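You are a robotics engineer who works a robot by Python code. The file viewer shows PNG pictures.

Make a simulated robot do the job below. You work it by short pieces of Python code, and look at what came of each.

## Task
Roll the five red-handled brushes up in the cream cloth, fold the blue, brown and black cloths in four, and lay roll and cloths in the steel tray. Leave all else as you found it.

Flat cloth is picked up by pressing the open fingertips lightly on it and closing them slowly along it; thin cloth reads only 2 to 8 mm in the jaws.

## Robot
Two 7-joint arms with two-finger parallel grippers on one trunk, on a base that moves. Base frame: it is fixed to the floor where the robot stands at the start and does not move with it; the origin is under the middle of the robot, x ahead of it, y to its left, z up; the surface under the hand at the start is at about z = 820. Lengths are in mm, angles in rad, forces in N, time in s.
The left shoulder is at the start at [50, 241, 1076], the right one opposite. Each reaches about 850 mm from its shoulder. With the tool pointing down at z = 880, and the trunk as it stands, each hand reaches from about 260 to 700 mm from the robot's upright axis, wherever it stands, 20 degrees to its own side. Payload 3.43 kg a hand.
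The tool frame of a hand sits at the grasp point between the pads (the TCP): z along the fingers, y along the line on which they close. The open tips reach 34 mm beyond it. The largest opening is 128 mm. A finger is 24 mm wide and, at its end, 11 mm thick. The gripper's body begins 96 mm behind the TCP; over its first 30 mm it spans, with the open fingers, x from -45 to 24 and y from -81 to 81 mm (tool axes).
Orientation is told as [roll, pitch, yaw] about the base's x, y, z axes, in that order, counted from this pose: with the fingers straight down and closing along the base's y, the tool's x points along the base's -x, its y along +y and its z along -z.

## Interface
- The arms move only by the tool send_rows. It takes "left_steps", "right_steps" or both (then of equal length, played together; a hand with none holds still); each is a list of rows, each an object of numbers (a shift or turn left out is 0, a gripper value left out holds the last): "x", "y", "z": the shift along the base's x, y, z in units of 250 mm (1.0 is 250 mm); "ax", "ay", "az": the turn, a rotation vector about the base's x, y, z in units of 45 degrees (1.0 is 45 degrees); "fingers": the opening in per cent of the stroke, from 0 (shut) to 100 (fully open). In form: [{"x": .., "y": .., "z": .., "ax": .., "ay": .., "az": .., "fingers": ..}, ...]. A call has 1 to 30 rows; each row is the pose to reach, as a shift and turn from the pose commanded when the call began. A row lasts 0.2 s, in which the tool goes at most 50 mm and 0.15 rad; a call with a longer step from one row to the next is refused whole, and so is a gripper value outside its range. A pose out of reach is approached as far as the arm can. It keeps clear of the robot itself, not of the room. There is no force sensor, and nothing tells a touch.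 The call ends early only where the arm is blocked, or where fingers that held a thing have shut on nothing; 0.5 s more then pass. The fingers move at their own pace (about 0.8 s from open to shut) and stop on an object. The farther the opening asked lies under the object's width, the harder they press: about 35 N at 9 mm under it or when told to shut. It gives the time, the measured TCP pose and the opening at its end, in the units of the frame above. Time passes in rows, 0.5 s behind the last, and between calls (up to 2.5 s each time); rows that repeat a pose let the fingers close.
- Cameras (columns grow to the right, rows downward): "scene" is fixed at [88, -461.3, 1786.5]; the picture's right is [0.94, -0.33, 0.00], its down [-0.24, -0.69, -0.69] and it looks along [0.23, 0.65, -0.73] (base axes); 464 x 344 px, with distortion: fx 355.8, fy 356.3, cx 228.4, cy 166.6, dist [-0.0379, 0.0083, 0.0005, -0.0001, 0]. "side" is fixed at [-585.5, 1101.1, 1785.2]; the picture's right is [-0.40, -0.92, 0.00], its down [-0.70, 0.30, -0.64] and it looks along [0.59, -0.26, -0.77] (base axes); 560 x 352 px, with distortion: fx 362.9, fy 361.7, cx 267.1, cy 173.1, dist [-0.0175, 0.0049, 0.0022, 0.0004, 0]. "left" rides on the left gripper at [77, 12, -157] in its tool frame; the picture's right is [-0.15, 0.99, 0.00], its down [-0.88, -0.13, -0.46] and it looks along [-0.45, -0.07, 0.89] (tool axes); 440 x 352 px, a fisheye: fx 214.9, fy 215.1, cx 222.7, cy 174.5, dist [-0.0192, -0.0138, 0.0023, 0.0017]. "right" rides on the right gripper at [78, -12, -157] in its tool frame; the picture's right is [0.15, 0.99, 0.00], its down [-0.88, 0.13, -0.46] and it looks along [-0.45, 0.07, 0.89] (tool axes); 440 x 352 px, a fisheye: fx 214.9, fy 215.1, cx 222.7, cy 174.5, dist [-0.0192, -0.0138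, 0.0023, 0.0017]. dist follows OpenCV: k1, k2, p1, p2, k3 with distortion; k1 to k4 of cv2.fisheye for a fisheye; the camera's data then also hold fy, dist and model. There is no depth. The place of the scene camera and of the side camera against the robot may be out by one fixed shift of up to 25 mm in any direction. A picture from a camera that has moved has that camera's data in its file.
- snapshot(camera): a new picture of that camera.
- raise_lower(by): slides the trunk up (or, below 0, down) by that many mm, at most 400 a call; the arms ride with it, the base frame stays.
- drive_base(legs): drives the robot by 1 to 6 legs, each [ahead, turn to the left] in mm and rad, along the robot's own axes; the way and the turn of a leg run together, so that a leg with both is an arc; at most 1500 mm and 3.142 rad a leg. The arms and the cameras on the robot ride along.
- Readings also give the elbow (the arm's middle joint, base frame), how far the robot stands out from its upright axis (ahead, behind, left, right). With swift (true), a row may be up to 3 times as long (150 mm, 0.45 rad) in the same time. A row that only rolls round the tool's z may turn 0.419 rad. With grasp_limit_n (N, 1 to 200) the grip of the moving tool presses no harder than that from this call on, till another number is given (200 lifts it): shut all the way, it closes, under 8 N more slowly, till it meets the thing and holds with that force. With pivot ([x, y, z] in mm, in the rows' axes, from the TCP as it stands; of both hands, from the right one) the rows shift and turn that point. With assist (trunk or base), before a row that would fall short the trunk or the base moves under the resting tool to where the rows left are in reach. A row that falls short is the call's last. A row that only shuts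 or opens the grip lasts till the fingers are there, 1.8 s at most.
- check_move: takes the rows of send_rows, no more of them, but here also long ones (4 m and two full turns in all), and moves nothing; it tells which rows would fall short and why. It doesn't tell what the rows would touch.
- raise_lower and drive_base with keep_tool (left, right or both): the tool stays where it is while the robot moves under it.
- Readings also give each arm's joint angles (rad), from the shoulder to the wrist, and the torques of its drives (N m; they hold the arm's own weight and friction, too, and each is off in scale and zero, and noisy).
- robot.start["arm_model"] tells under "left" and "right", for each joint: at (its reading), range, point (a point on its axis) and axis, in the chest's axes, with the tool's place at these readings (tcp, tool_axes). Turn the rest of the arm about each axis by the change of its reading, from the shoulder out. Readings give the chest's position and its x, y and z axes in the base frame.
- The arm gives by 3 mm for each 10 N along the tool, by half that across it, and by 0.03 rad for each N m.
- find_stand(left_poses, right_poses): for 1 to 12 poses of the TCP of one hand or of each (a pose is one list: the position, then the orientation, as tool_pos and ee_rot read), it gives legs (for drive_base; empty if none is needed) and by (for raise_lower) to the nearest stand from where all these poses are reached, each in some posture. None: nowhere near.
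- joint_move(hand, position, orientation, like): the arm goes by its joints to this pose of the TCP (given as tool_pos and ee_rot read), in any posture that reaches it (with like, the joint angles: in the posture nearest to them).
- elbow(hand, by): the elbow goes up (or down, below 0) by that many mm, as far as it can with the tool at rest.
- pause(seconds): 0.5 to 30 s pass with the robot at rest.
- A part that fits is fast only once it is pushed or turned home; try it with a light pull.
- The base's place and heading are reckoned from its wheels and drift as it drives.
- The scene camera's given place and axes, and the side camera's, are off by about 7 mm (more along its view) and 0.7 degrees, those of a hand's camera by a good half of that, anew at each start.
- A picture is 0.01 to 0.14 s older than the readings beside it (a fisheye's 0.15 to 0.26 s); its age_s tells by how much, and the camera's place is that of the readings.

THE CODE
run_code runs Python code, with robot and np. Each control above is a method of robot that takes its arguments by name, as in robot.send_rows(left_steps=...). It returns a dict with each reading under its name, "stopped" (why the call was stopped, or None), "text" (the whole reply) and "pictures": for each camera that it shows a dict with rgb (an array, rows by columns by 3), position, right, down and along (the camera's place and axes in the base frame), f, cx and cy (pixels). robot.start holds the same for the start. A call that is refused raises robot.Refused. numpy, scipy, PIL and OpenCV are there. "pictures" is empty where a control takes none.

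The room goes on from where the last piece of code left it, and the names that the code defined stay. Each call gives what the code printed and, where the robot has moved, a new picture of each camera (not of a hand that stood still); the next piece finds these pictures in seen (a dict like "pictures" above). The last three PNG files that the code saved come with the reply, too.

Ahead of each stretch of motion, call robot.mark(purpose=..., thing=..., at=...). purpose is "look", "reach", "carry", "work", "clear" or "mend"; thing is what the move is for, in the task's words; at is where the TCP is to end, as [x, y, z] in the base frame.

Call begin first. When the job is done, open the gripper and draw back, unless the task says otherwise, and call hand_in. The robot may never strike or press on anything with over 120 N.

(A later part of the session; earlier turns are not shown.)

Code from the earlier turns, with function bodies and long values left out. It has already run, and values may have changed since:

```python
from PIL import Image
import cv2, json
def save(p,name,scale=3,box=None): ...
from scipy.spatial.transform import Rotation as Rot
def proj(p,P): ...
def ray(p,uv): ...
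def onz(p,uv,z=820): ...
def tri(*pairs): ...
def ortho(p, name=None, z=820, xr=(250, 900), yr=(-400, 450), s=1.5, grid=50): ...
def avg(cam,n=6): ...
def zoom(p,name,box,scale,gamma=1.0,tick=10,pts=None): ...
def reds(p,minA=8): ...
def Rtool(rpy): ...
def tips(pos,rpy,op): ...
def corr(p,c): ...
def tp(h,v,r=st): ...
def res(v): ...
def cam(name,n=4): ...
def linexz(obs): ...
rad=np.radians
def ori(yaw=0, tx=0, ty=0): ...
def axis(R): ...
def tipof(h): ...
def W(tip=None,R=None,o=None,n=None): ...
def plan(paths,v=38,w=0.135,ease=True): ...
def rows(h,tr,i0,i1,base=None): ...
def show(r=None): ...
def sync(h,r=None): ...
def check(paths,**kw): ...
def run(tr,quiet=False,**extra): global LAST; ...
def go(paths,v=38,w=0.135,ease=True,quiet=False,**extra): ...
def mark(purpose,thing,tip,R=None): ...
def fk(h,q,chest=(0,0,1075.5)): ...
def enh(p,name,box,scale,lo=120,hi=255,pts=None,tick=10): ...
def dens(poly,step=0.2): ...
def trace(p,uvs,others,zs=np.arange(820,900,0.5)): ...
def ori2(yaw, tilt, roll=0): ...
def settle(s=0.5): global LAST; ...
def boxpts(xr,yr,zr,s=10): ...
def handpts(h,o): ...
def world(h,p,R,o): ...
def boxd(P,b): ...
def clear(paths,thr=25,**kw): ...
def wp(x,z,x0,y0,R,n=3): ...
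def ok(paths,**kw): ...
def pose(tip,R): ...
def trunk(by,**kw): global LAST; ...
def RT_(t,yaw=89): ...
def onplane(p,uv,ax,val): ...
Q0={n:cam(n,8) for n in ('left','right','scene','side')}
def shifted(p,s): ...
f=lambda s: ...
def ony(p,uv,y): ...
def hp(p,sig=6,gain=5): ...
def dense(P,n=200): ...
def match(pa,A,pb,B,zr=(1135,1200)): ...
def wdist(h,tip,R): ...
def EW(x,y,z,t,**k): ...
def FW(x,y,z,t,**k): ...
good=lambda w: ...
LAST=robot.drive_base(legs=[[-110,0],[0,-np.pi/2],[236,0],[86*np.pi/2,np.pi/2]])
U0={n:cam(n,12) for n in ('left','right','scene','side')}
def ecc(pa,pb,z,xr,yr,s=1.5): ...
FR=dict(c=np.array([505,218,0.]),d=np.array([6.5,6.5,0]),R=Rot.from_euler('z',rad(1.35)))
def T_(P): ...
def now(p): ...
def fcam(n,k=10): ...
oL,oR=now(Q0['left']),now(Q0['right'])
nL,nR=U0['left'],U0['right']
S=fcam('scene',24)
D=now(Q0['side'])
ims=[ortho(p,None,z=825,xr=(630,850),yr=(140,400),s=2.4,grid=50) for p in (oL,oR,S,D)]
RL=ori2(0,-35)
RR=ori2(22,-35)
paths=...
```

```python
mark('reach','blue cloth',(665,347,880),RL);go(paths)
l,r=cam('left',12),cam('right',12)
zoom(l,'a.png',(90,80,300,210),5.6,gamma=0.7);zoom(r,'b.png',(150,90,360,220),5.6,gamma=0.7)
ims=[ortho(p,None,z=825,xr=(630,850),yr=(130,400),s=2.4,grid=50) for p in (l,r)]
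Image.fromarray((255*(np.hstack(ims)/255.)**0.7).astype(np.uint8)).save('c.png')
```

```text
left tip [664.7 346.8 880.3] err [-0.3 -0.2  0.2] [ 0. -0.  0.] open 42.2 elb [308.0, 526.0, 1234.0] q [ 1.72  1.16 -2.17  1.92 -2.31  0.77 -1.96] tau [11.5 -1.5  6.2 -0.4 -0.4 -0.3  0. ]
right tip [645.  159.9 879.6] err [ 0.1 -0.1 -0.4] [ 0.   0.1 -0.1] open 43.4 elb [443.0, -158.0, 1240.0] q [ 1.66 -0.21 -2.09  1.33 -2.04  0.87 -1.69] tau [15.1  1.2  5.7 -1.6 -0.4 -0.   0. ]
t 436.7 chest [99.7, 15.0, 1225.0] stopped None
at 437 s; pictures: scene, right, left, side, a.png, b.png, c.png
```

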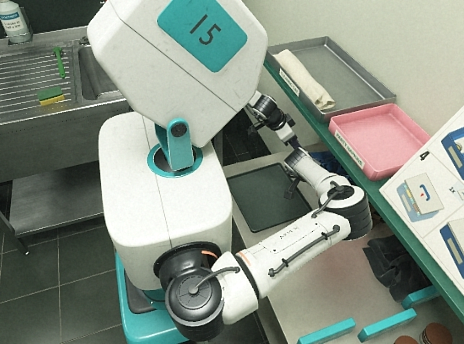

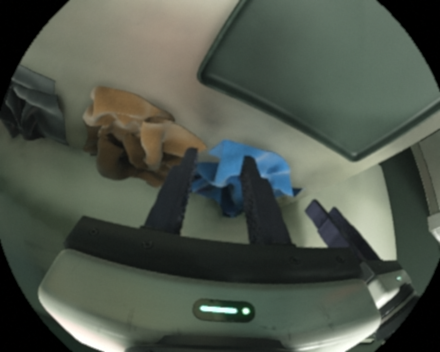

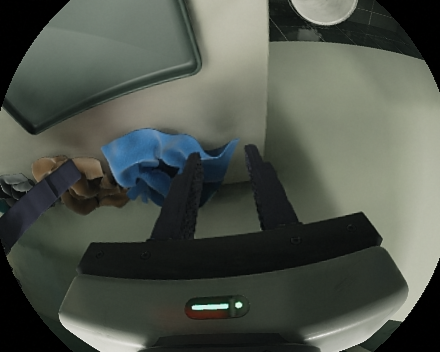

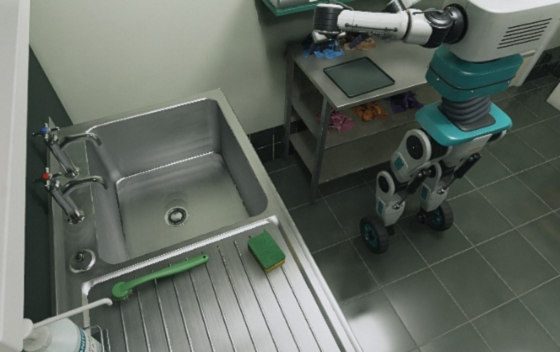

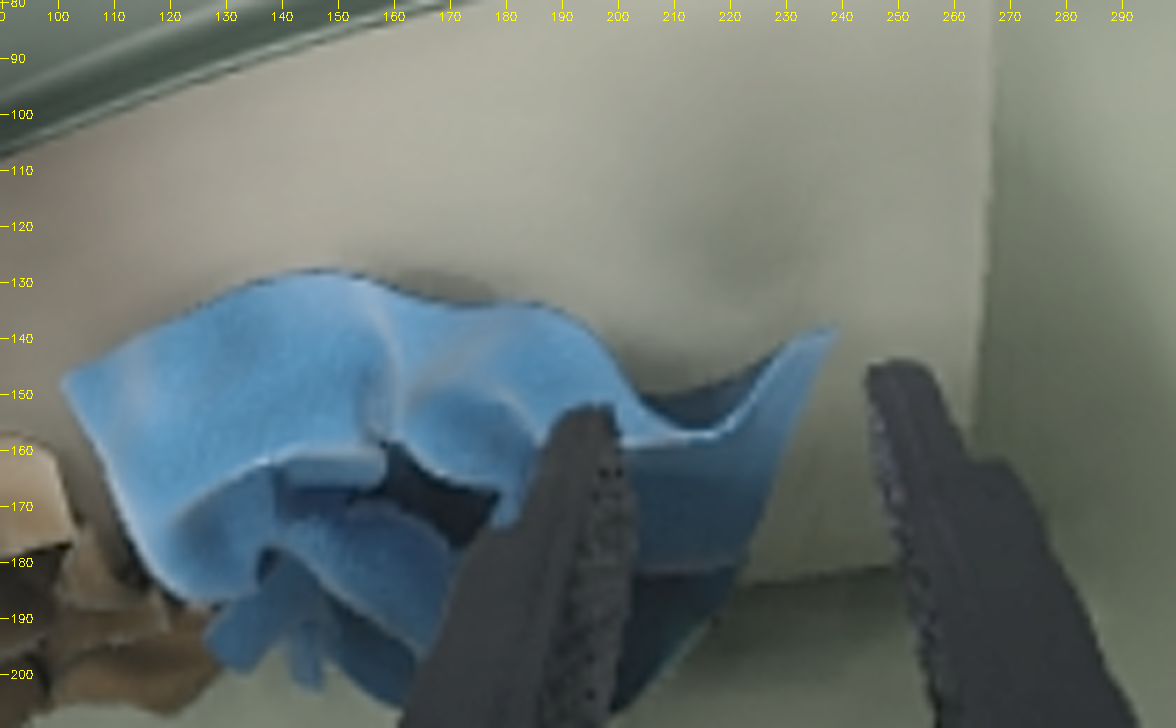

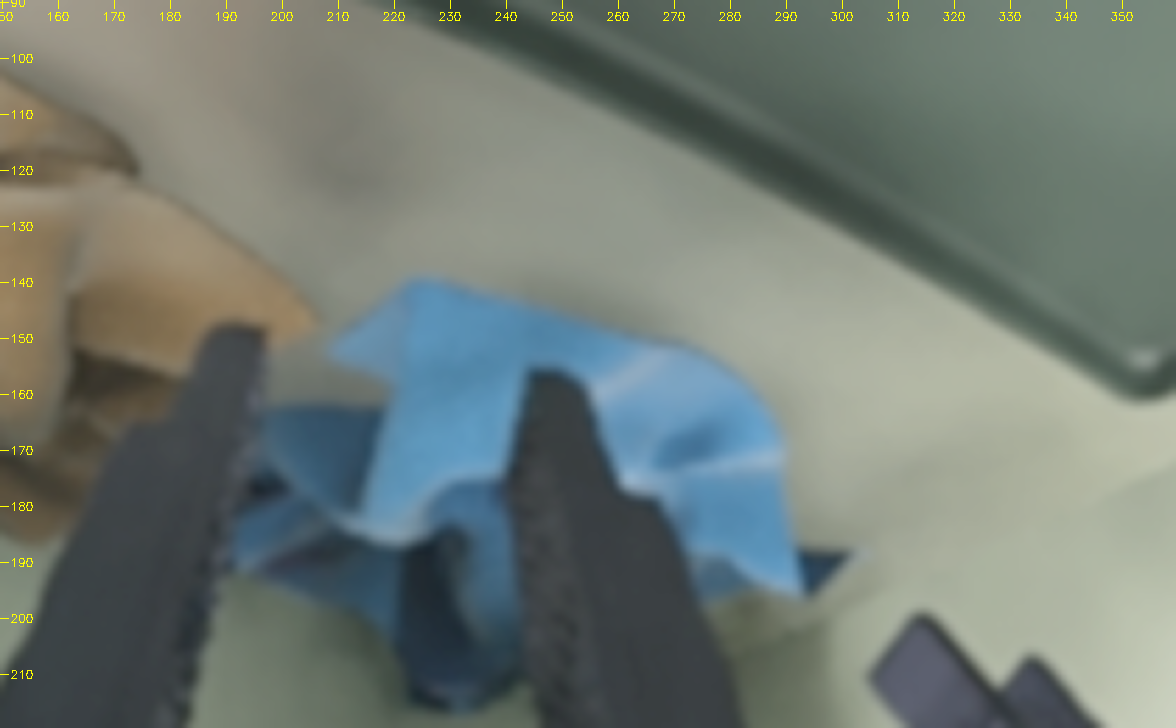

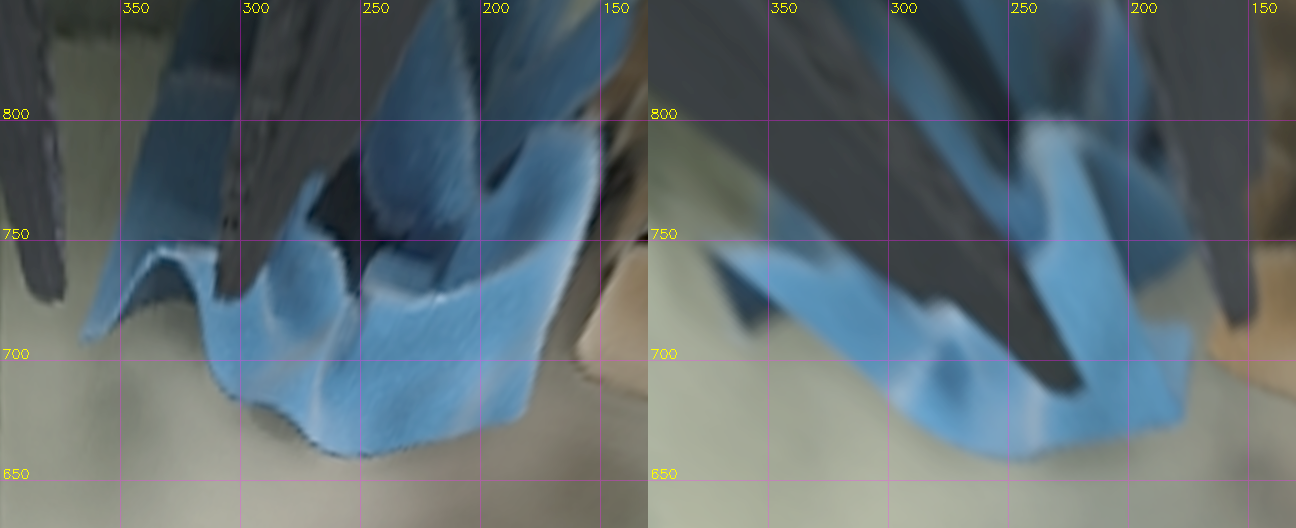

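```python
print('L corner',tri((l,(238.5,138.5)),(r,(303,188.5))),onz(l,(238.5,138.5),821.5).round(1))
print('tent',tri((l,(216,157)),(r,(293,196))))
print('vertex',tri((l,(100.5,148.5)),(r,(224,139))),'R corner',onz(r,(208,152),821.5).round(1),'brown corner',onz(r,(206.5,148),822).round(1))
match(l,[(230,143),(222,154),(205,153),(198,141),(188,134),(170,134),(150,128),(125,137)],r,[(224,139),(250,146),(270,151),(283,160),(289,170),(290,183),(293,196),(303,188.5)],zr=(818,870))
print([tuple(int(v) for v in onz(l,uv,821.5)[:2]) for uv in [(233,153),(227,170),(223,182)]])
```

```text
L corner (array([713.6, 366.6, 822.2]), [0.4, 0.4]) [713.9 366.6 821.5]
tent (array([712.1, 335.4, 846.3]), [0.2, 0.2])
vertex (array([679.9, 179.6, 822.2]), [1.5, 1.5]) R corner [717.1 175.6 821.5] brown corner [708.9 169.4 822. ]
(230, 143) [708.9 354.9 830.5] miss 0.1 zrange 829.5 831.0
(222, 154) [715.5 343.  841. ] miss 0.1 zrange 838.0 841.5
(205, 153) [702.9 323.4 844.5] miss 0.1 zrange 844.0 851.0
(198, 141) [699.1 315.9 827.5] miss 0.1 zrange 826.5 828.0
(188, 134) [689.6 305.4 821.5] miss 0.1 zrange 821.0 822.0
(170, 134) [673.4 287.8 830.5] miss 0.1 zrange 829.5 831.0
(150, 128) [669.6 262.1 818. ] miss 0.4 zrange 818.0 822.0
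(125, 137) [641.9 247.5 849.5] miss 0.0 zrange 849.0 850.0
[(746, 356), (792, 343), (834, 331)]
at 437 s; pictures: none, as the robot has not moved
```

```python
RL=ori2(0,-35)
paths={'left':[W((703,354,853),RL,30,n=2),W((720,355,828.3),n=3),W(o=0,n=5),W(n=1)]}
clear(paths,thr=45);mark('reach','blue cloth',(720,355,828.3),RL);go(paths)
if LAST['left_opening']>0.7:
    paths={'left':[W((708,372,845),n=2),W((678,425,858),n=3),W((660,470,858),n=3),W(n=2)]}
    clear(paths,thr=45);mark('work','blue cloth',(660,470,858),RL);go(paths)
l,r=cam('left',12),cam('right',12)
zoom(l,'a.png',(40,90,280,240),5,gamma=0.7);zoom(r,'b.png',(150,90,390,240),5,gamma=0.7)
ims=[ortho(p,None,z=823,xr=(600,850),yr=(130,480),s=1.8,grid=50) for p in (l,r)]
Image.fromarray((255*(np.hstack(ims)/255.)**0.7).astype(np.uint8)).save('c.png')
```

```text
clearance {'hands': (43.3, 0), 'left-shelf': (18.9, 1), 'left-tray': (41.7, 1), 'left-table': (1.4, 4)} of 11
left tip [719.9 355.4 828.5] err [-0.1  0.5  0.1] [-0.1 -0.  -0.1] open 0.0 elb [355.0, 494.0, 1214.0] q [ 1.57  0.98 -2.15  1.6  -2.26  0.6  -1.99] tau [13.8 -0.2  5.9 -0.6 -0.3 -0.2  0.1]
right tip [645.  159.9 879.9] err [ 0.1 -0.1 -0.1] [ 0.   0.1 -0.1] open 43.4 elb [443.0, -158.0, 1240.0] q [ 1.66 -0.21 -2.09  1.33 -2.04  0.87 -1.69] tau [14.6  0.8  5.7 -1.9 -0.4 -0.  -0. ]
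t 440.6 chest [99.6, 15.0, 1225.0] stopped None
at 441 s; pictures: scene, left, side, a.png, b.png, c.png
```

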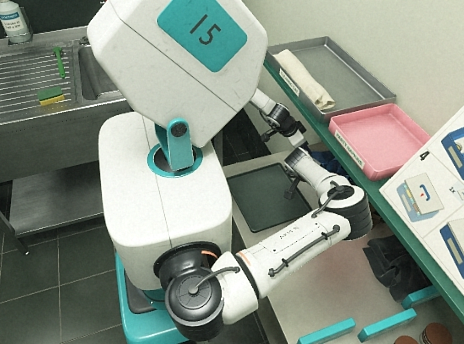

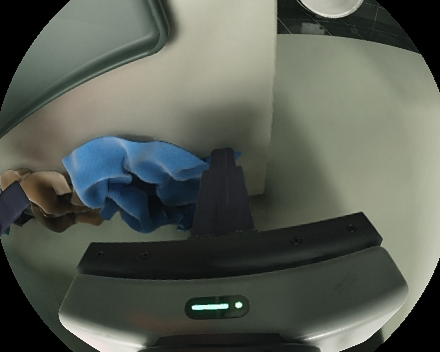

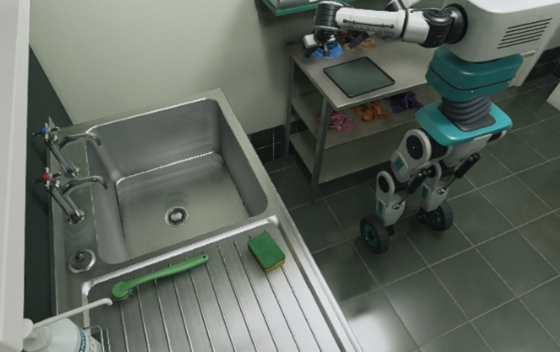

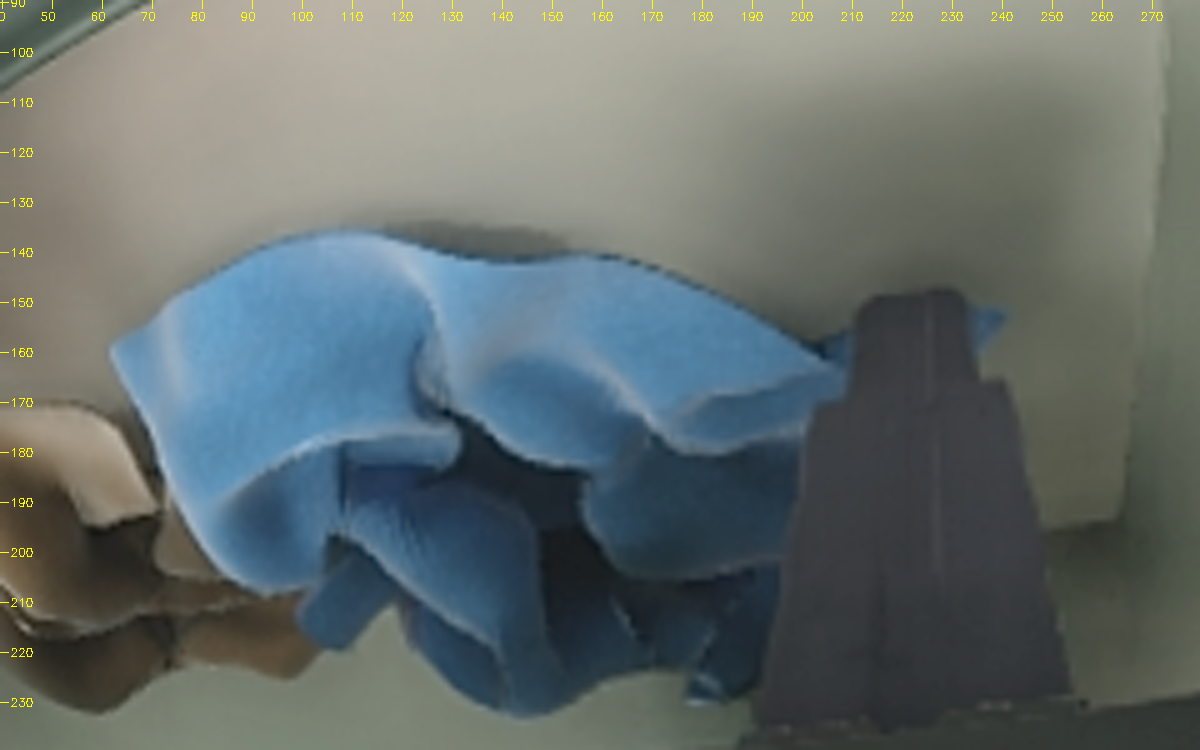

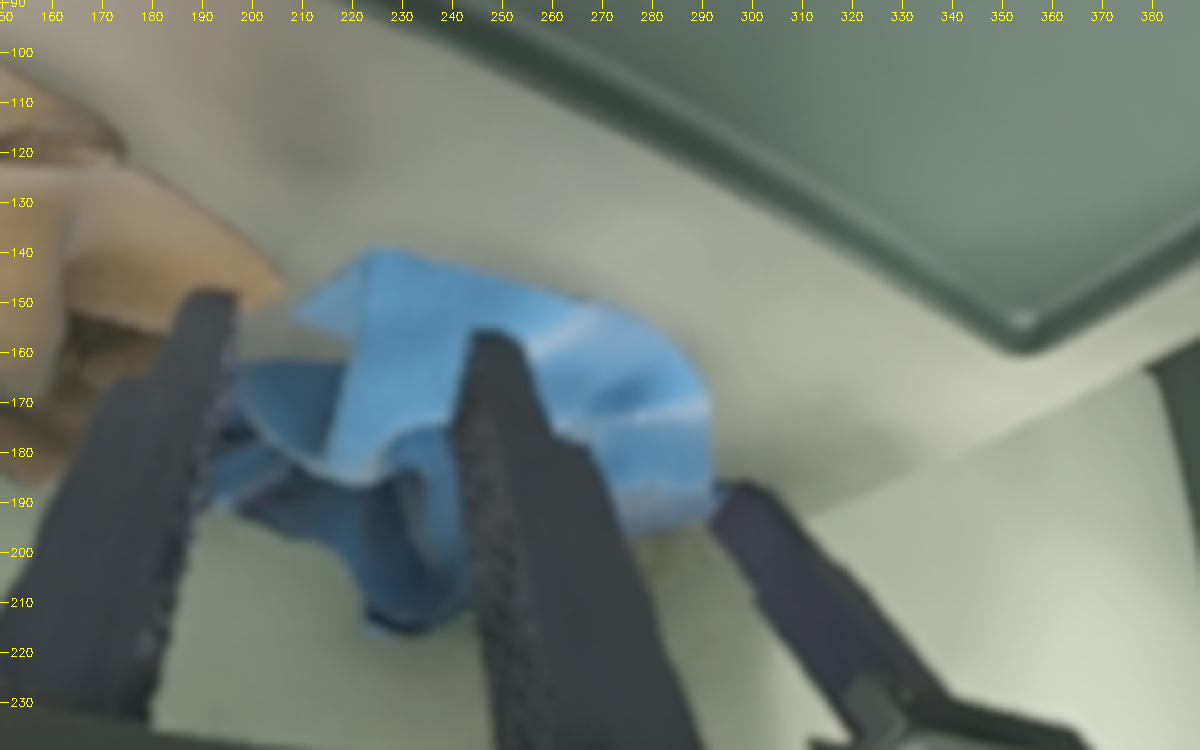

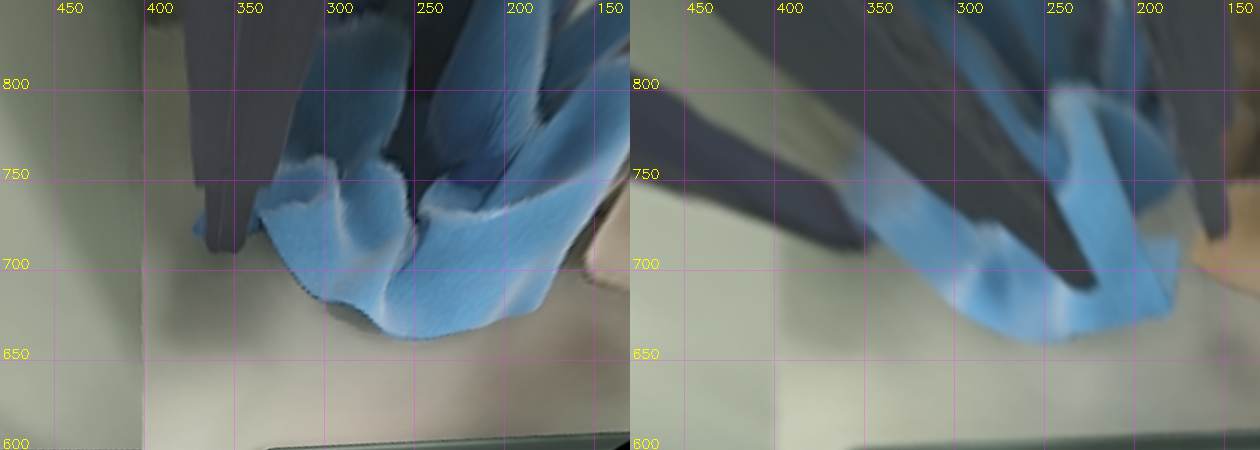

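```python
mark('mend','blue cloth',(738,350,828),RL)
go({'left':[W((716,353,846),o=16,n=1),W((716,350,852),o=42,n=2),W(n=2)]})
l,r=cam('left',12),cam('right',12)
zoom(l,'a.png',(130,100,280,220),8,gamma=0.7)
ims=[ortho(p,None,z=822,xr=(660,830),yr=(260,410),s=4,grid=25) for p in (l,r)]
Image.fromarray((255*(np.hstack(ims)/255.)**0.7).astype(np.uint8)).save('c.png')
```

```text
left tip [715.8 350.  852.3] err [-0.3  0.   0.2] [-0.1 -0.1  0. ] open 41.5 elb [348.0, 500.0, 1224.0] q [ 1.62  1.   -2.14  1.66 -2.24  0.65 -2.01] tau [13.9 -0.6  6.1 -0.8 -0.3 -0.3  0. ]
right tip [645.  159.9 879.8] err [ 0.1 -0.1 -0.2] [ 0.   0.1 -0.1] open 43.4 elb [443.0, -158.0, 1240.0] q [ 1.66 -0.21 -2.09  1.33 -2.04  0.87 -1.69] tau [14.6  0.8  5.7 -1.8 -0.4 -0.   0. ]
t 441.7 chest [99.6, 15.0, 1225.0] stopped None
at 442 s; pictures: scene, left, side, a.png, c.png
```

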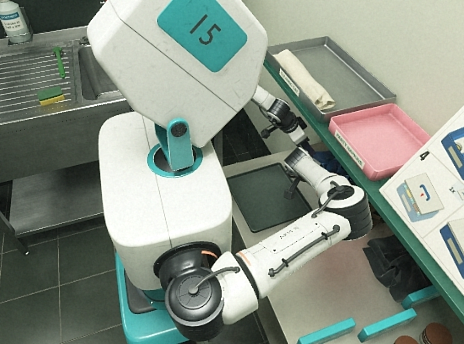

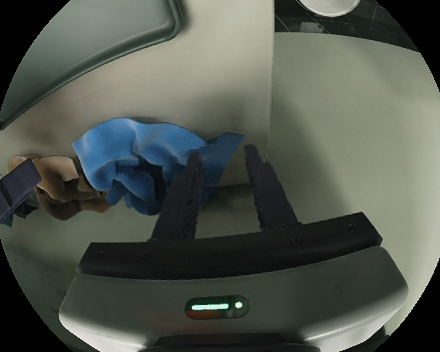

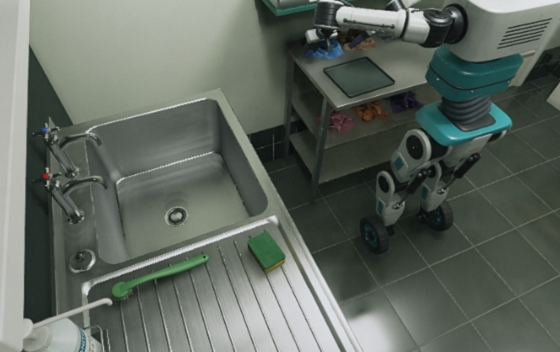

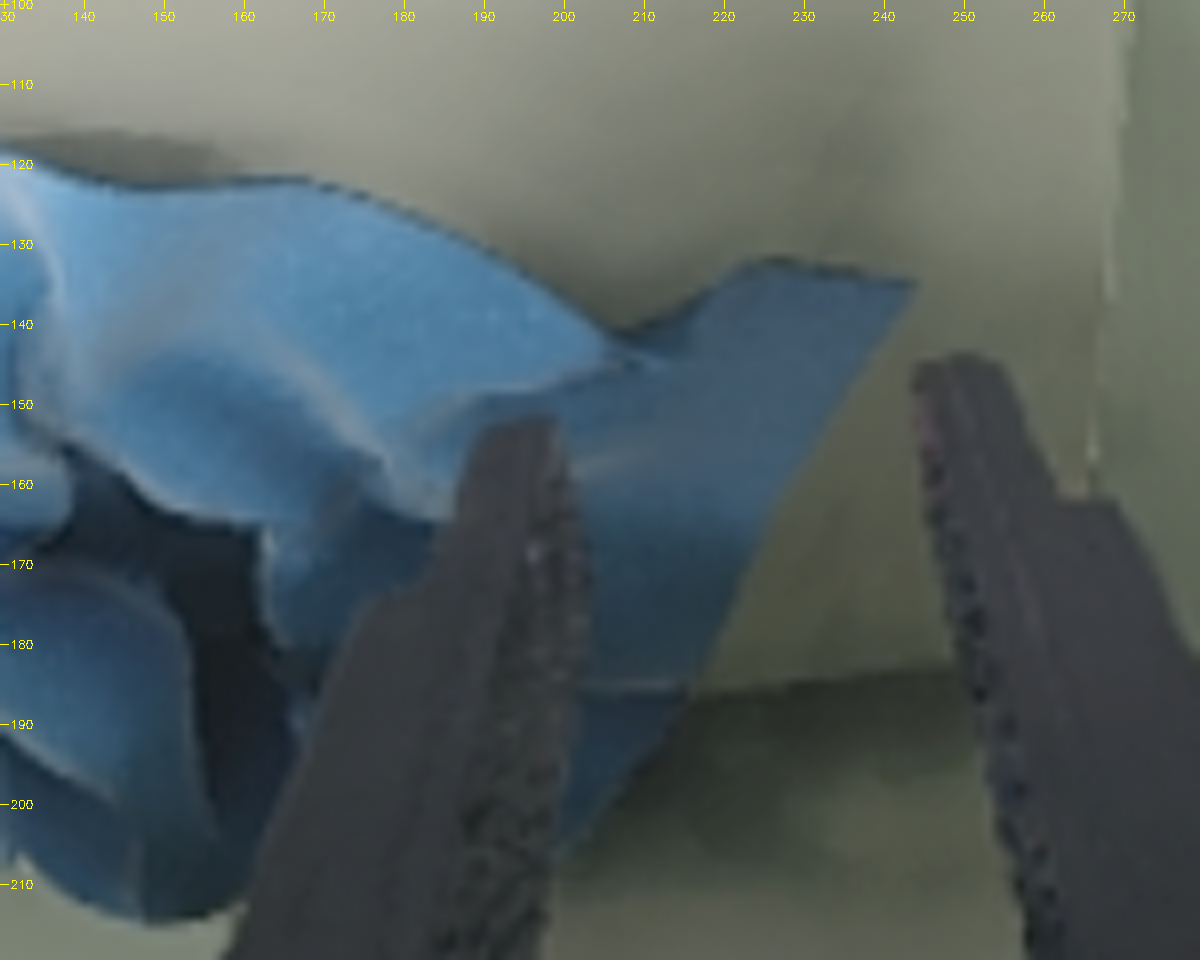

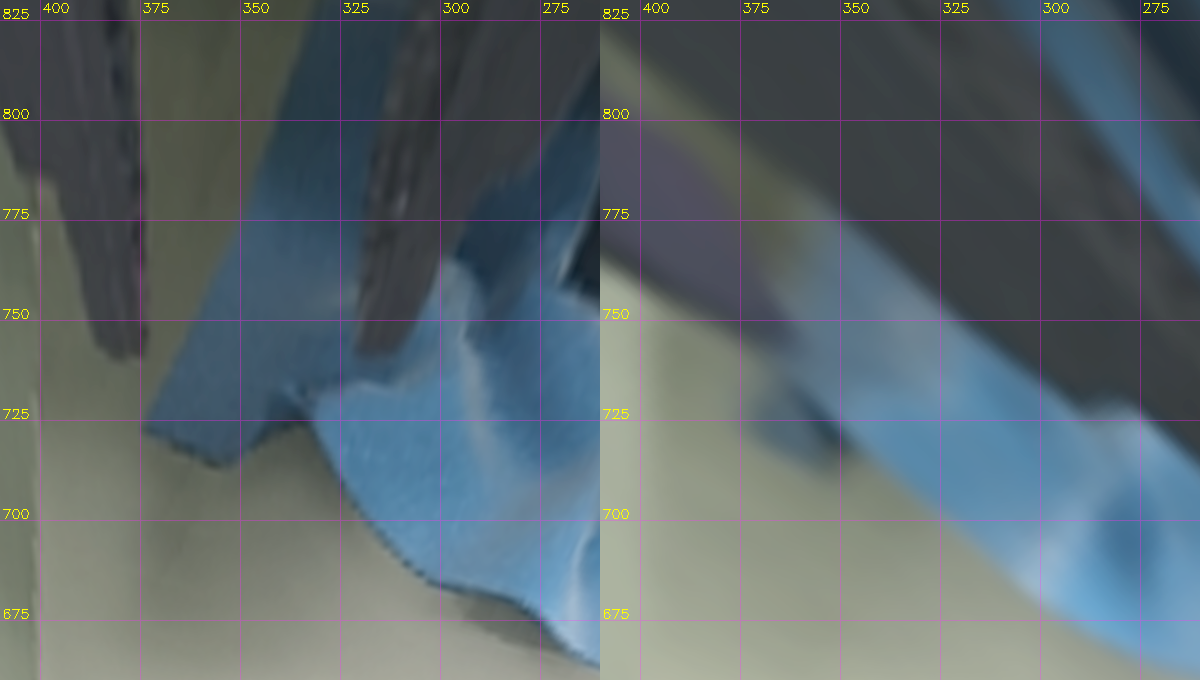

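```python
def CW(x,y,z,R,**k):
    # waypoint given by the lower (camera side) edge of the fingertips
    return W(np.array([x,y,z])-12*R.apply([-1,0,0]),R,**k)
print(CW(735,352,820.4,RL)['tip'])
paths={'left':[CW(733,352,833,RL,o=40,n=2),CW(735,352,820.4,RL,n=3),W(o=0,n=8),W(n=1)]}
mark('reach','blue cloth',(745,352,827),RL);go(paths)
if LAST['left_opening']>0.7:
    paths={'left':[W((725,370,845),n=2),W((685,425,858),n=3),W((662,470,858),n=3),W(n=2)]}
    mark('work','blue cloth',(662,470,858),RL);go(paths)
l,r=cam('left',12),cam('right',12)
zoom(l,'a.png',(40,90,280,240),5,gamma=0.7);zoom(r,'b.png',(150,90,390,240),5,gamma=0.7)
ims=[ortho(p,None,z=823,xr=(600,850),yr=(130,480),s=1.8,grid=50) for p in (l,r)]
Image.fromarray((255*(np.hstack(ims)/255.)**0.7).astype(np.uint8)).save('c.png')
```

```text
[744.82982453 352.         827.28291724]
left tip [744.2 351.8 828.3] err [-0.7  0.   1. ] [-0.3 -0.1 -0.1] open 2.2 elb [373.0, 479.0, 1215.0] q [ 1.57  0.9  -2.17  1.49 -2.17  0.56 -2.04] tau [12.9  0.1  4.8 -0.9 -0.  -0.1  0. ]
right tip [644.9 159.8 880.1] err [-0.1 -0.2  0. ] [ 0.1  0.  -0.2] open 43.4 elb [443.0, -158.0, 1241.0] q [ 1.65 -0.21 -2.09  1.33 -2.05  0.87 -1.69] tau [14.7  0.8  5.6 -1.9 -0.4 -0.   0. ]
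t 446.8 chest [99.3, 14.9, 1225.9] stopped None
left tip [661.6 470.  857.9] err [-0.4  0.1 -0.2] [-0.2 -0.   0. ] open 2.2 elb [254.0, 550.0, 1222.0] q [ 1.66  1.35 -2.15  1.69 -2.03  0.54 -2.46] tau [10.3 -1.6  6.3 -0.3 -0.3 -0.4  0.1]
right tip [645.  159.8 879.9] err [ 0.1 -0.2 -0.1] [ 0.   0.1 -0.2] open 43.4 elb [443.0, -158.0, 1241.0] q [ 1.66 -0.21 -2.09  1.33 -2.05  0.87 -1.69] tau [14.7  0.3  5.6 -1.8 -0.4 -0.   0. ]
t 448.9 chest [99.6, 15.0, 1225.5] stopped None
at 449 s; pictures: scene, left, side, a.png, b.png, c.png
```

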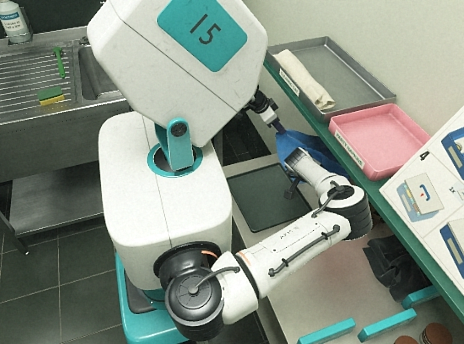

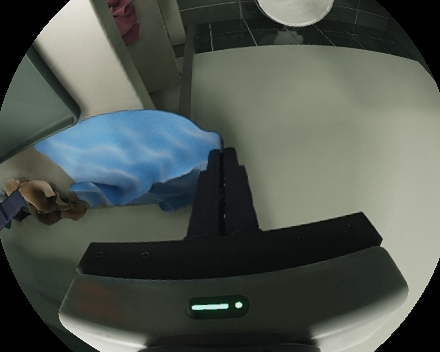

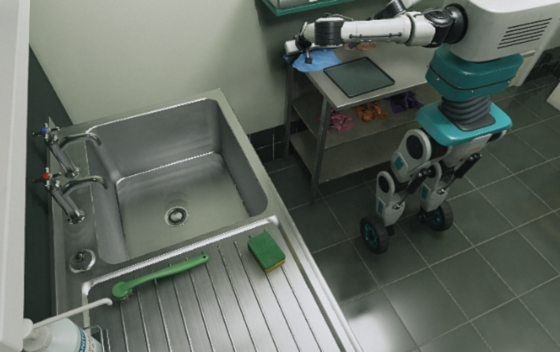

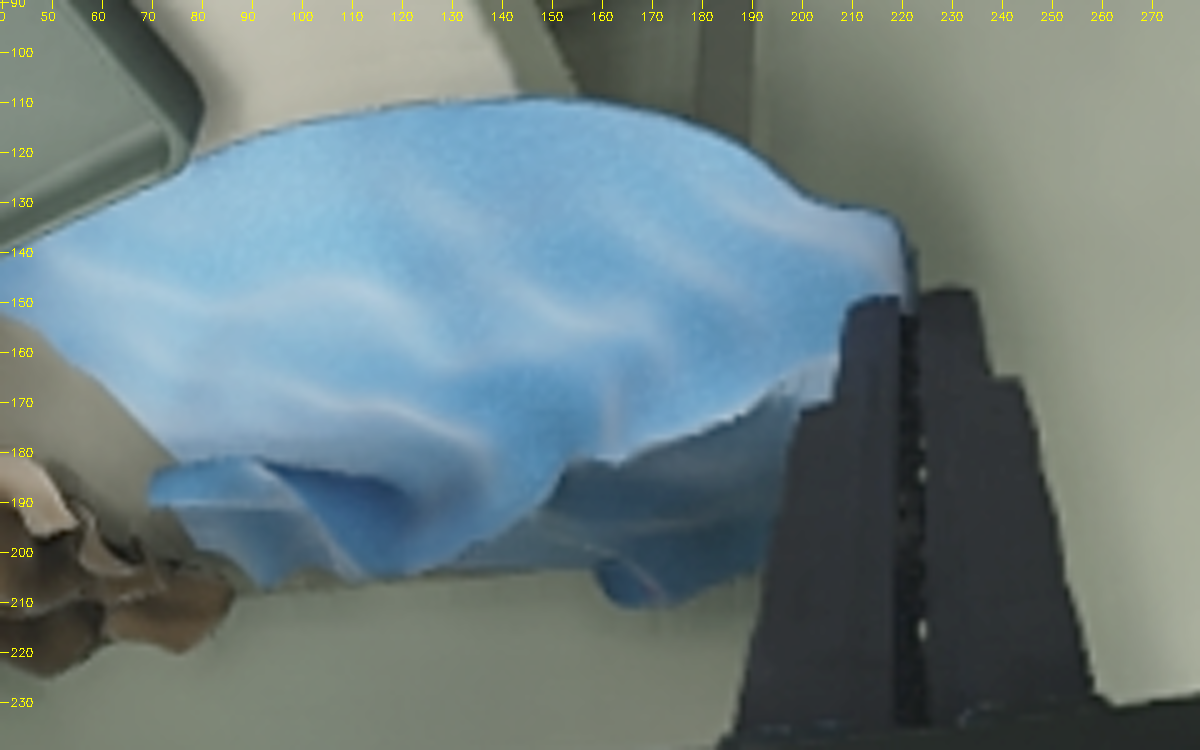

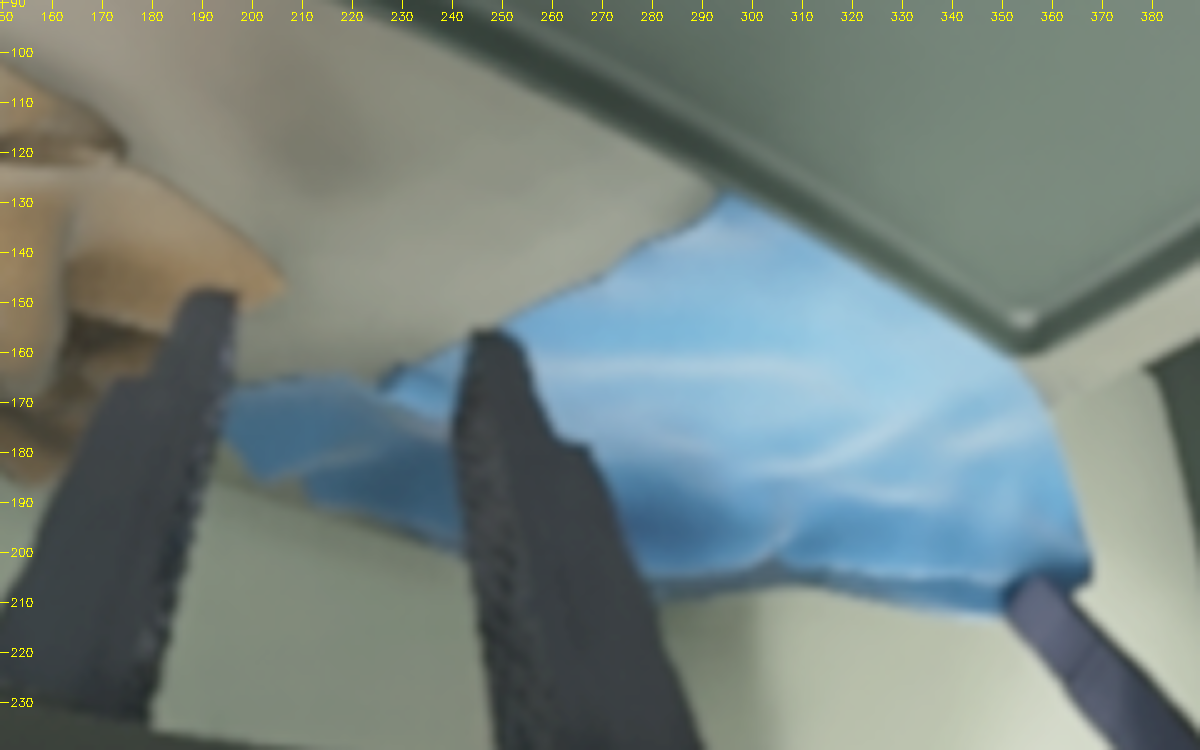

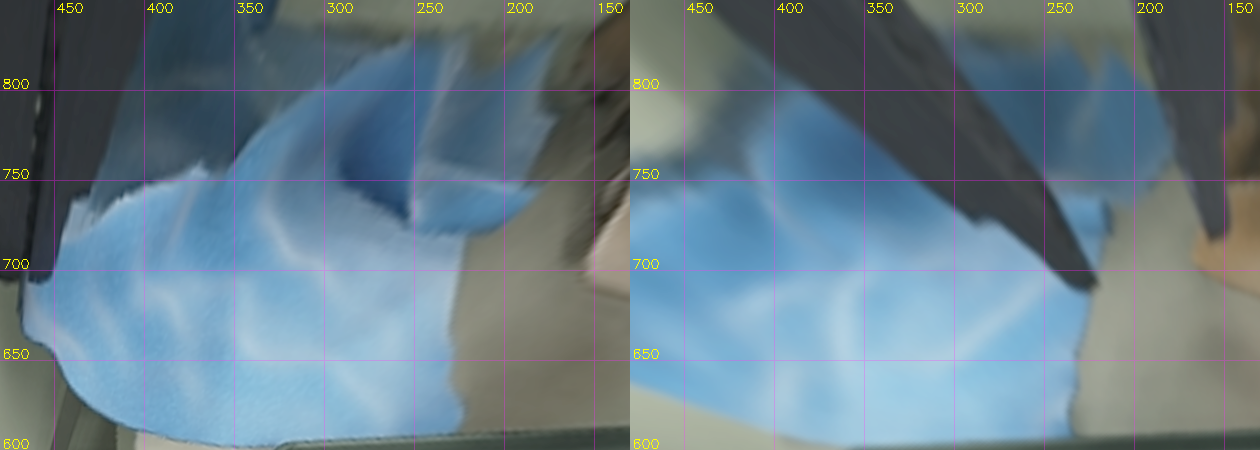

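```python
RR=ori2(15,-30)
paths={'right':[W((640,215,872),ori2(18,-32),42),CW(630,246,842,RR,o=40),W(n=2)]}
print(wdist('right',CW(632,247,820.4,RR)['tip'],RR));clear(paths,thr=30)
ok({'right':paths['right'][:2]+[CW(632,247,820.4,RR)]})
mark('reach','blue cloth',(642,250,827),RR);go(paths)
l,r=cam('left',12),cam('right',12)
zoom(r,'b.png',(150,90,300,210),7,gamma=0.7,pts=[[637,228,821],[627,266,821]])
ims=[ortho(p,None,z=822,xr=(570,760),yr=(180,330),s=3.6,grid=25) for p in (l,r)]
Image.fromarray((255*(np.hstack(ims)/255.)**0.7).astype(np.uint8)).save('c.png')
```

```text
600.0
clearance {'hands': (63.1, 3), 'right-dtray': (19.3, 5), 'right-table': (22.0, 3)} of 6
5 rows: right hand would fall short: row 2, 3, 4, 5 (row 2: the arm would meet the robot's body; short by 20.0 mm and 0.035 rad; no clear posture reaches the last pose from here; it does with the tool turned by [0.436, 0.122, 0.262] rad about the base axes; with assist the robot looks for a place from which the rows are in reach)
Traceback (most recent call last):
  File "code137", line 4, in <module>
    ok({'right':paths['right'][:2]+[CW(632,247,820.4,RR)]})
    ~~^^^^^^^^^^^^^^^^^^^^^^^^^^^^^^^^^^^^^^^^^^^^^^^^^^^^^
  File "code53", line 3, in ok
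    r=check(paths,**kw);assert r.get('every row is in reach') is not None or 'every row is in reach' in r['text']
                               ^^^^^^^^^^^^^^^^^^^^^^^^^^^^^^^^^^^^^^^^^^^^^^^^^^^^^^^^^^^^^^^^^^^^^^^^^^^^^^^^^^
AssertionError
at 449 s; pictures: scene, side
```

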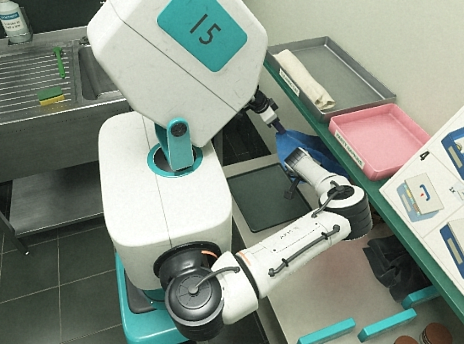

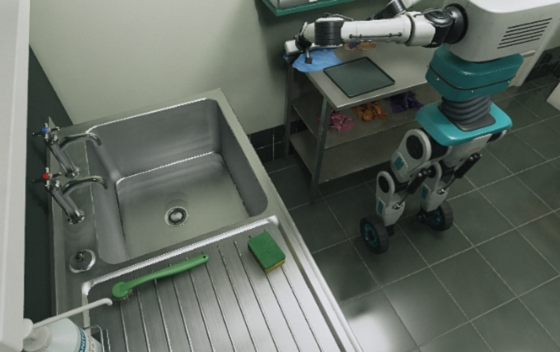

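```python
RR=ori2(42,-30)
paths={'right':[W((644,205,872),ori2(34,-32),42),CW(633,240,840,RR,o=38),W(n=2)]}
print(wdist('right',CW(634,243,820.4,RR)['tip'],RR));clear({'right':paths['right'][:2]+[CW(634,243,820.4,RR)]},thr=30)
ok({'right':paths['right'][:2]+[CW(634,243,820.4,RR)]})
mark('reach','blue cloth',(642,250,827),RR);go(paths)
l,r=cam('left',12),cam('right',12)
zoom(r,'b.png',(150,90,300,210),7,gamma=0.7,pts=[[646,230,821],[622,256,821]])
ims=[ortho(p,None,z=822,xr=(570,760),yr=(180,330),s=3.6,grid=25) for p in (l,r)]
Image.fromarray((255*(np.hstack(ims)/255.)**0.7).astype(np.uint8)).save('c.png')
```

```text
581.0
clearance {'hands': (91.2, 4), 'right-shelf': (17.4, 2), 'right-dtray': (3.8, 4), 'right-table': (0.4, 4)} of 5
5 rows: right hand would fall short: row 4, 5 (row 4: the arm would meet the robot's body; short by 19.0 mm and 0.07 rad; no clear posture reaches the last pose from here; it does with the base 100.0 mm ahead and 0.0 to the left and the trunk moved by -150.0; it does with the tool turned by [0.244, -0.035, 0.087] rad about the base axes; with assist the robot looks for a place from which the rows are in reach)
Traceback (most recent call last):
  File "code138", line 4, in <module>
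    ok({'right':paths['right'][:2]+[CW(634,243,820.4,RR)]})
    ~~^^^^^^^^^^^^^^^^^^^^^^^^^^^^^^^^^^^^^^^^^^^^^^^^^^^^^
  File "code53", line 3, in ok
    r=check(paths,**kw);assert r.get('every row is in reach') is not None or 'every row is in reach' in r['text']
                               ^^^^^^^^^^^^^^^^^^^^^^^^^^^^^^^^^^^^^^^^^^^^^^^^^^^^^^^^^^^^^^^^^^^^^^^^^^^^^^^^^^
AssertionError
at 449 s; pictures: scene, side
```

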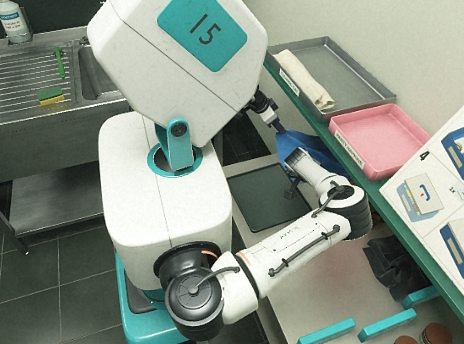

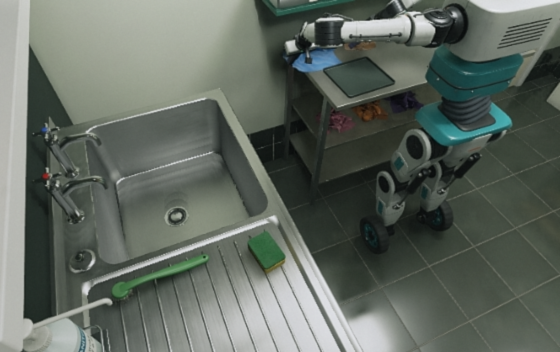

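```python
import inspect
show()
sc=fcam('scene',4);sd=fcam('side',4);pr=cam('right',3);pl=cam('left',3)
zoom(sc,'a.png',(100,40,400,300),3.4,gamma=0.8,tick=20)
im=np.hstack([zoom(pl,None,(0,0,440,352),1.8,0.8,40),zoom(pr,None,(0,0,440,352),1.8,0.8,40)])
Image.fromarray(im).save('b.png')
zoom(sd,'c.png',(140,20,460,260),3.2,gamma=0.8,tick=20)
```

```text
left tip [661.6 470.  857.9] err [-0.4  0.1 -0.2] [-0.2 -0.   0. ] open 2.2 elb [254.0, 550.0, 1222.0] q [ 1.66  1.35 -2.15  1.69 -2.03  0.54 -2.46] tau [10.3 -1.6  6.3 -0.3 -0.3 -0.4  0.1]
right tip [645.  159.8 879.9] err [ 0.1 -0.2 -0.1] [ 0.   0.1 -0.2] open 43.4 elb [443.0, -158.0, 1241.0] q [ 1.66 -0.21 -2.09  1.33 -2.05  0.87 -1.69] tau [14.7  0.3  5.6 -1.8 -0.4 -0.   0. ]
t 448.9 chest [99.6, 15.0, 1225.5] stopped None
at 449 s; pictures: a.png, b.png, c.png
```

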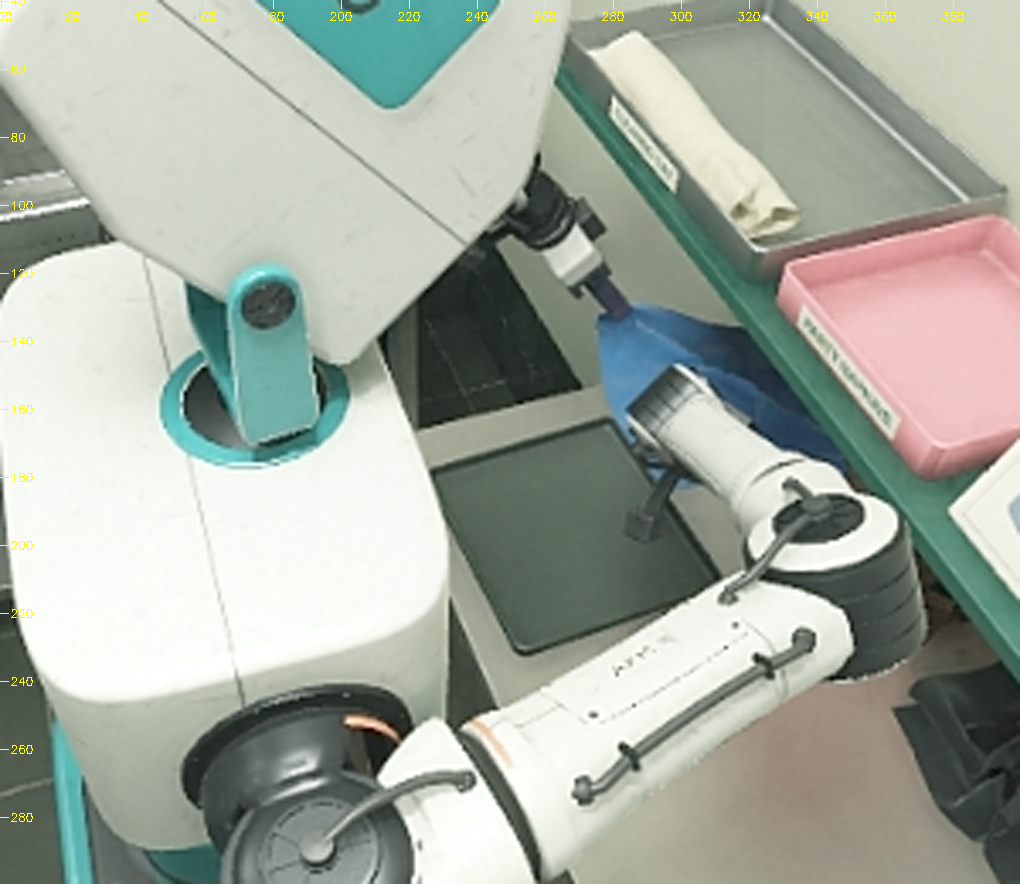

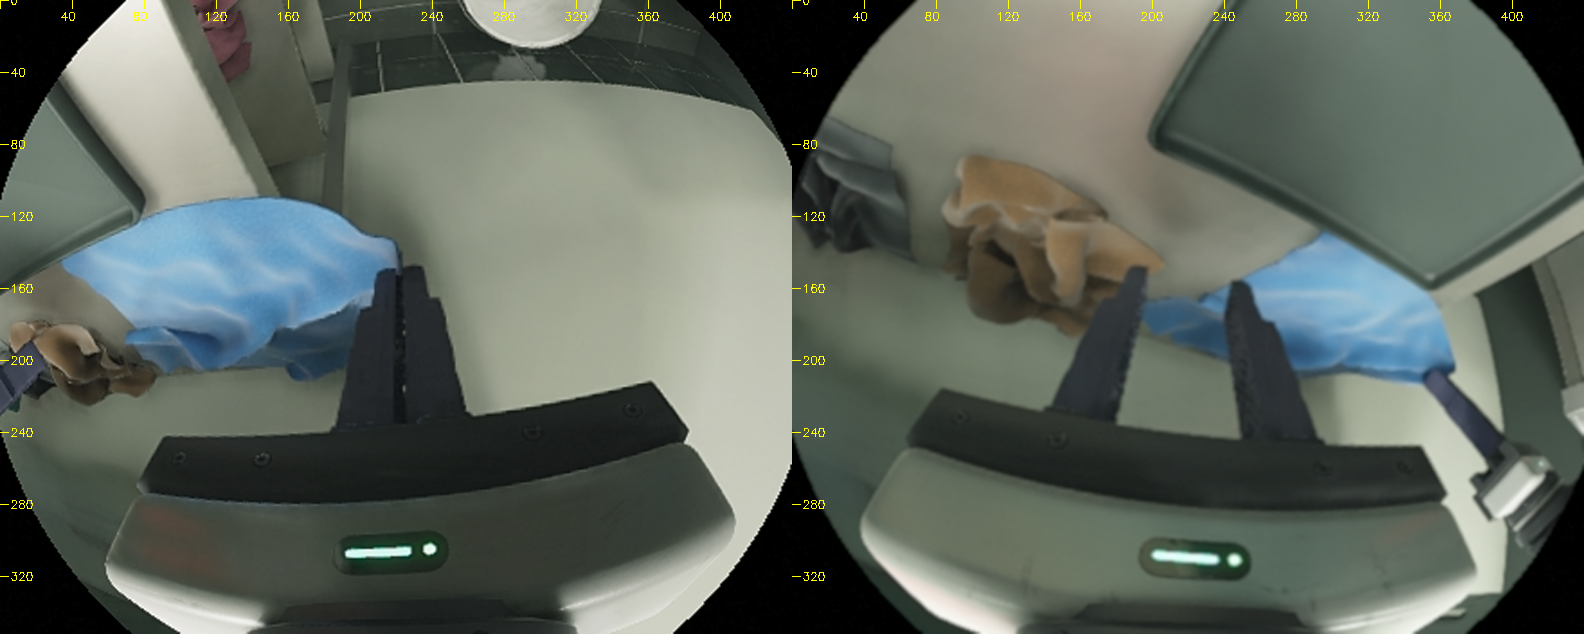

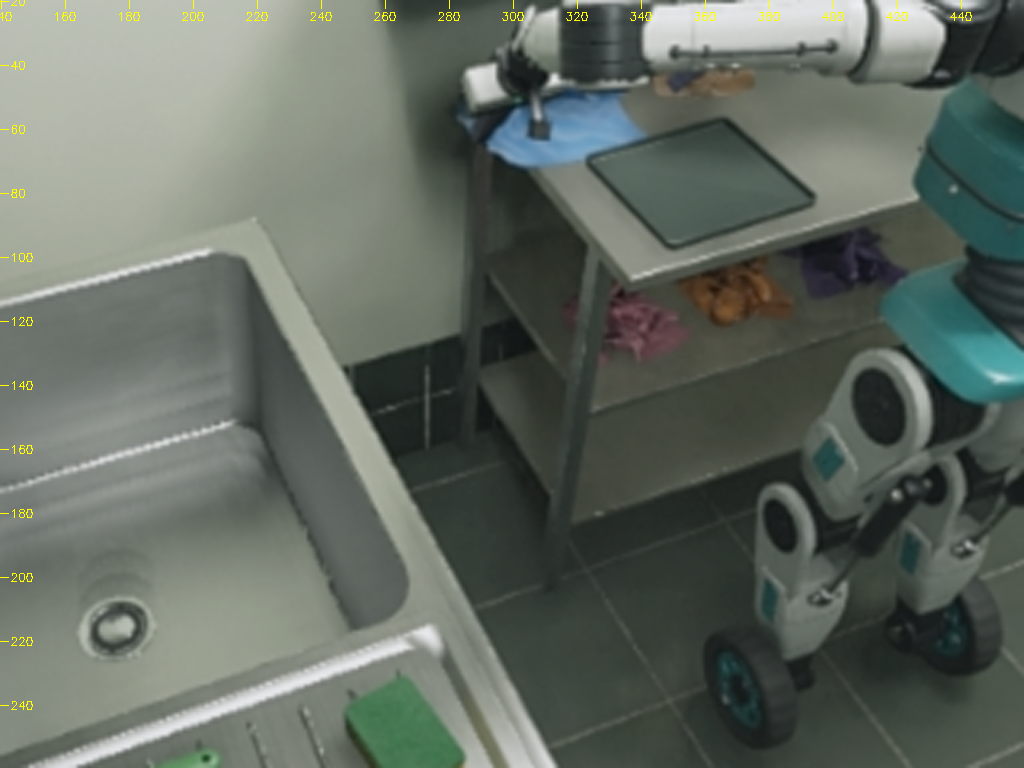

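```python
for yaw,t,c in [(35,35,(630,243)),(40,40,(630,243)),(45,35,(633,245)),(45,40,(634,245)),(50,35,(635,245)),(55,35,(636,245))]:
    R=ori2(yaw,-t)
    P={'right':[CW(c[0]+5,c[1]-15,860,R,o=36),CW(c[0],c[1],820.4,R)]}
    print(yaw,t,wdist('right',P['right'][-1]['tip'],R),np.round(P['right'][-1]['tip']-270*axis(R)))
    r=check(P);clear(P,thr=30)
ortho(pr,'a.png',821,(560,860),(150,480),3.0,25)
ortho(pl,'b.png',821,(560,860),(150,480),3.0,25)
```

```text
35 35 564.0 [ 511.  160. 1048.]
5 rows: right hand would fall short: row 4, 5 (row 4: the arm would meet the robot's body; short by 8.0 mm and 0.0 rad; the last pose is in reach with the trunk moved by -100.0 mm; with assist the robot looks for a place from which the rows are in reach)
clearance {'hands': (90.2, 4), 'right-dtray': (1.0, 4), 'right-table': (0.4, 4)} of 5
40 40 549.0 [ 504.  137. 1035.]
5 rows: every row is in reach
clearance {'hands': (105.4, 4), 'right-dtray': (0.0, 4), 'right-table': (0.4, 4)} of 5
45 35 566.0 [ 530.  142. 1048.]
5 rows: right hand would fall short: row 5 (row 5: the arm would meet the robot's body; short by 10.0 mm and 0.0 rad; the last pose is in reach with the trunk moved by -50.0 mm; with assist the robot looks for a place from which the rows are in reach)
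clearance {'hands': (101.6, 4), 'right-shelf': (17.4, 2), 'right-dtray': (1.6, 4), 'right-table': (0.4, 4)} of 5
45 40 553.0 [ 518.  129. 1035.]
6 rows: every row is in reach
clearance {'hands': (110.8, 5), 'right-dtray': (1.5, 5), 'right-table': (0.4, 5)} of 6
50 35 568.0 [ 542.  134. 1048.]
6 rows: right hand would fall short: row 6 (row 6: the arm would meet the robot's body; short by 21.0 mm and 0.0 rad; the last pose is in reach with the trunk moved by -50.0 mm; with assist the robot looks for a place from which the rows are in reach)
clearance {'hands': (108.7, 5), 'right-shelf': (8.5, 3), 'right-dtray': (2.7, 5), 'right-table': (0.4, 5)} of 6
55 35 571.0 [ 553.  126. 1048.]
7 rows: every row is in reach
clearance {'hands': (116.1, 6), 'right-shelf': (5.4, 4), 'right-pink': (26.9, 4), 'right-dtray': (3.0, 6), 'right-table': (0.4, 6)} of 7
at 449 s; pictures: scene, side, a.png, b.png
```

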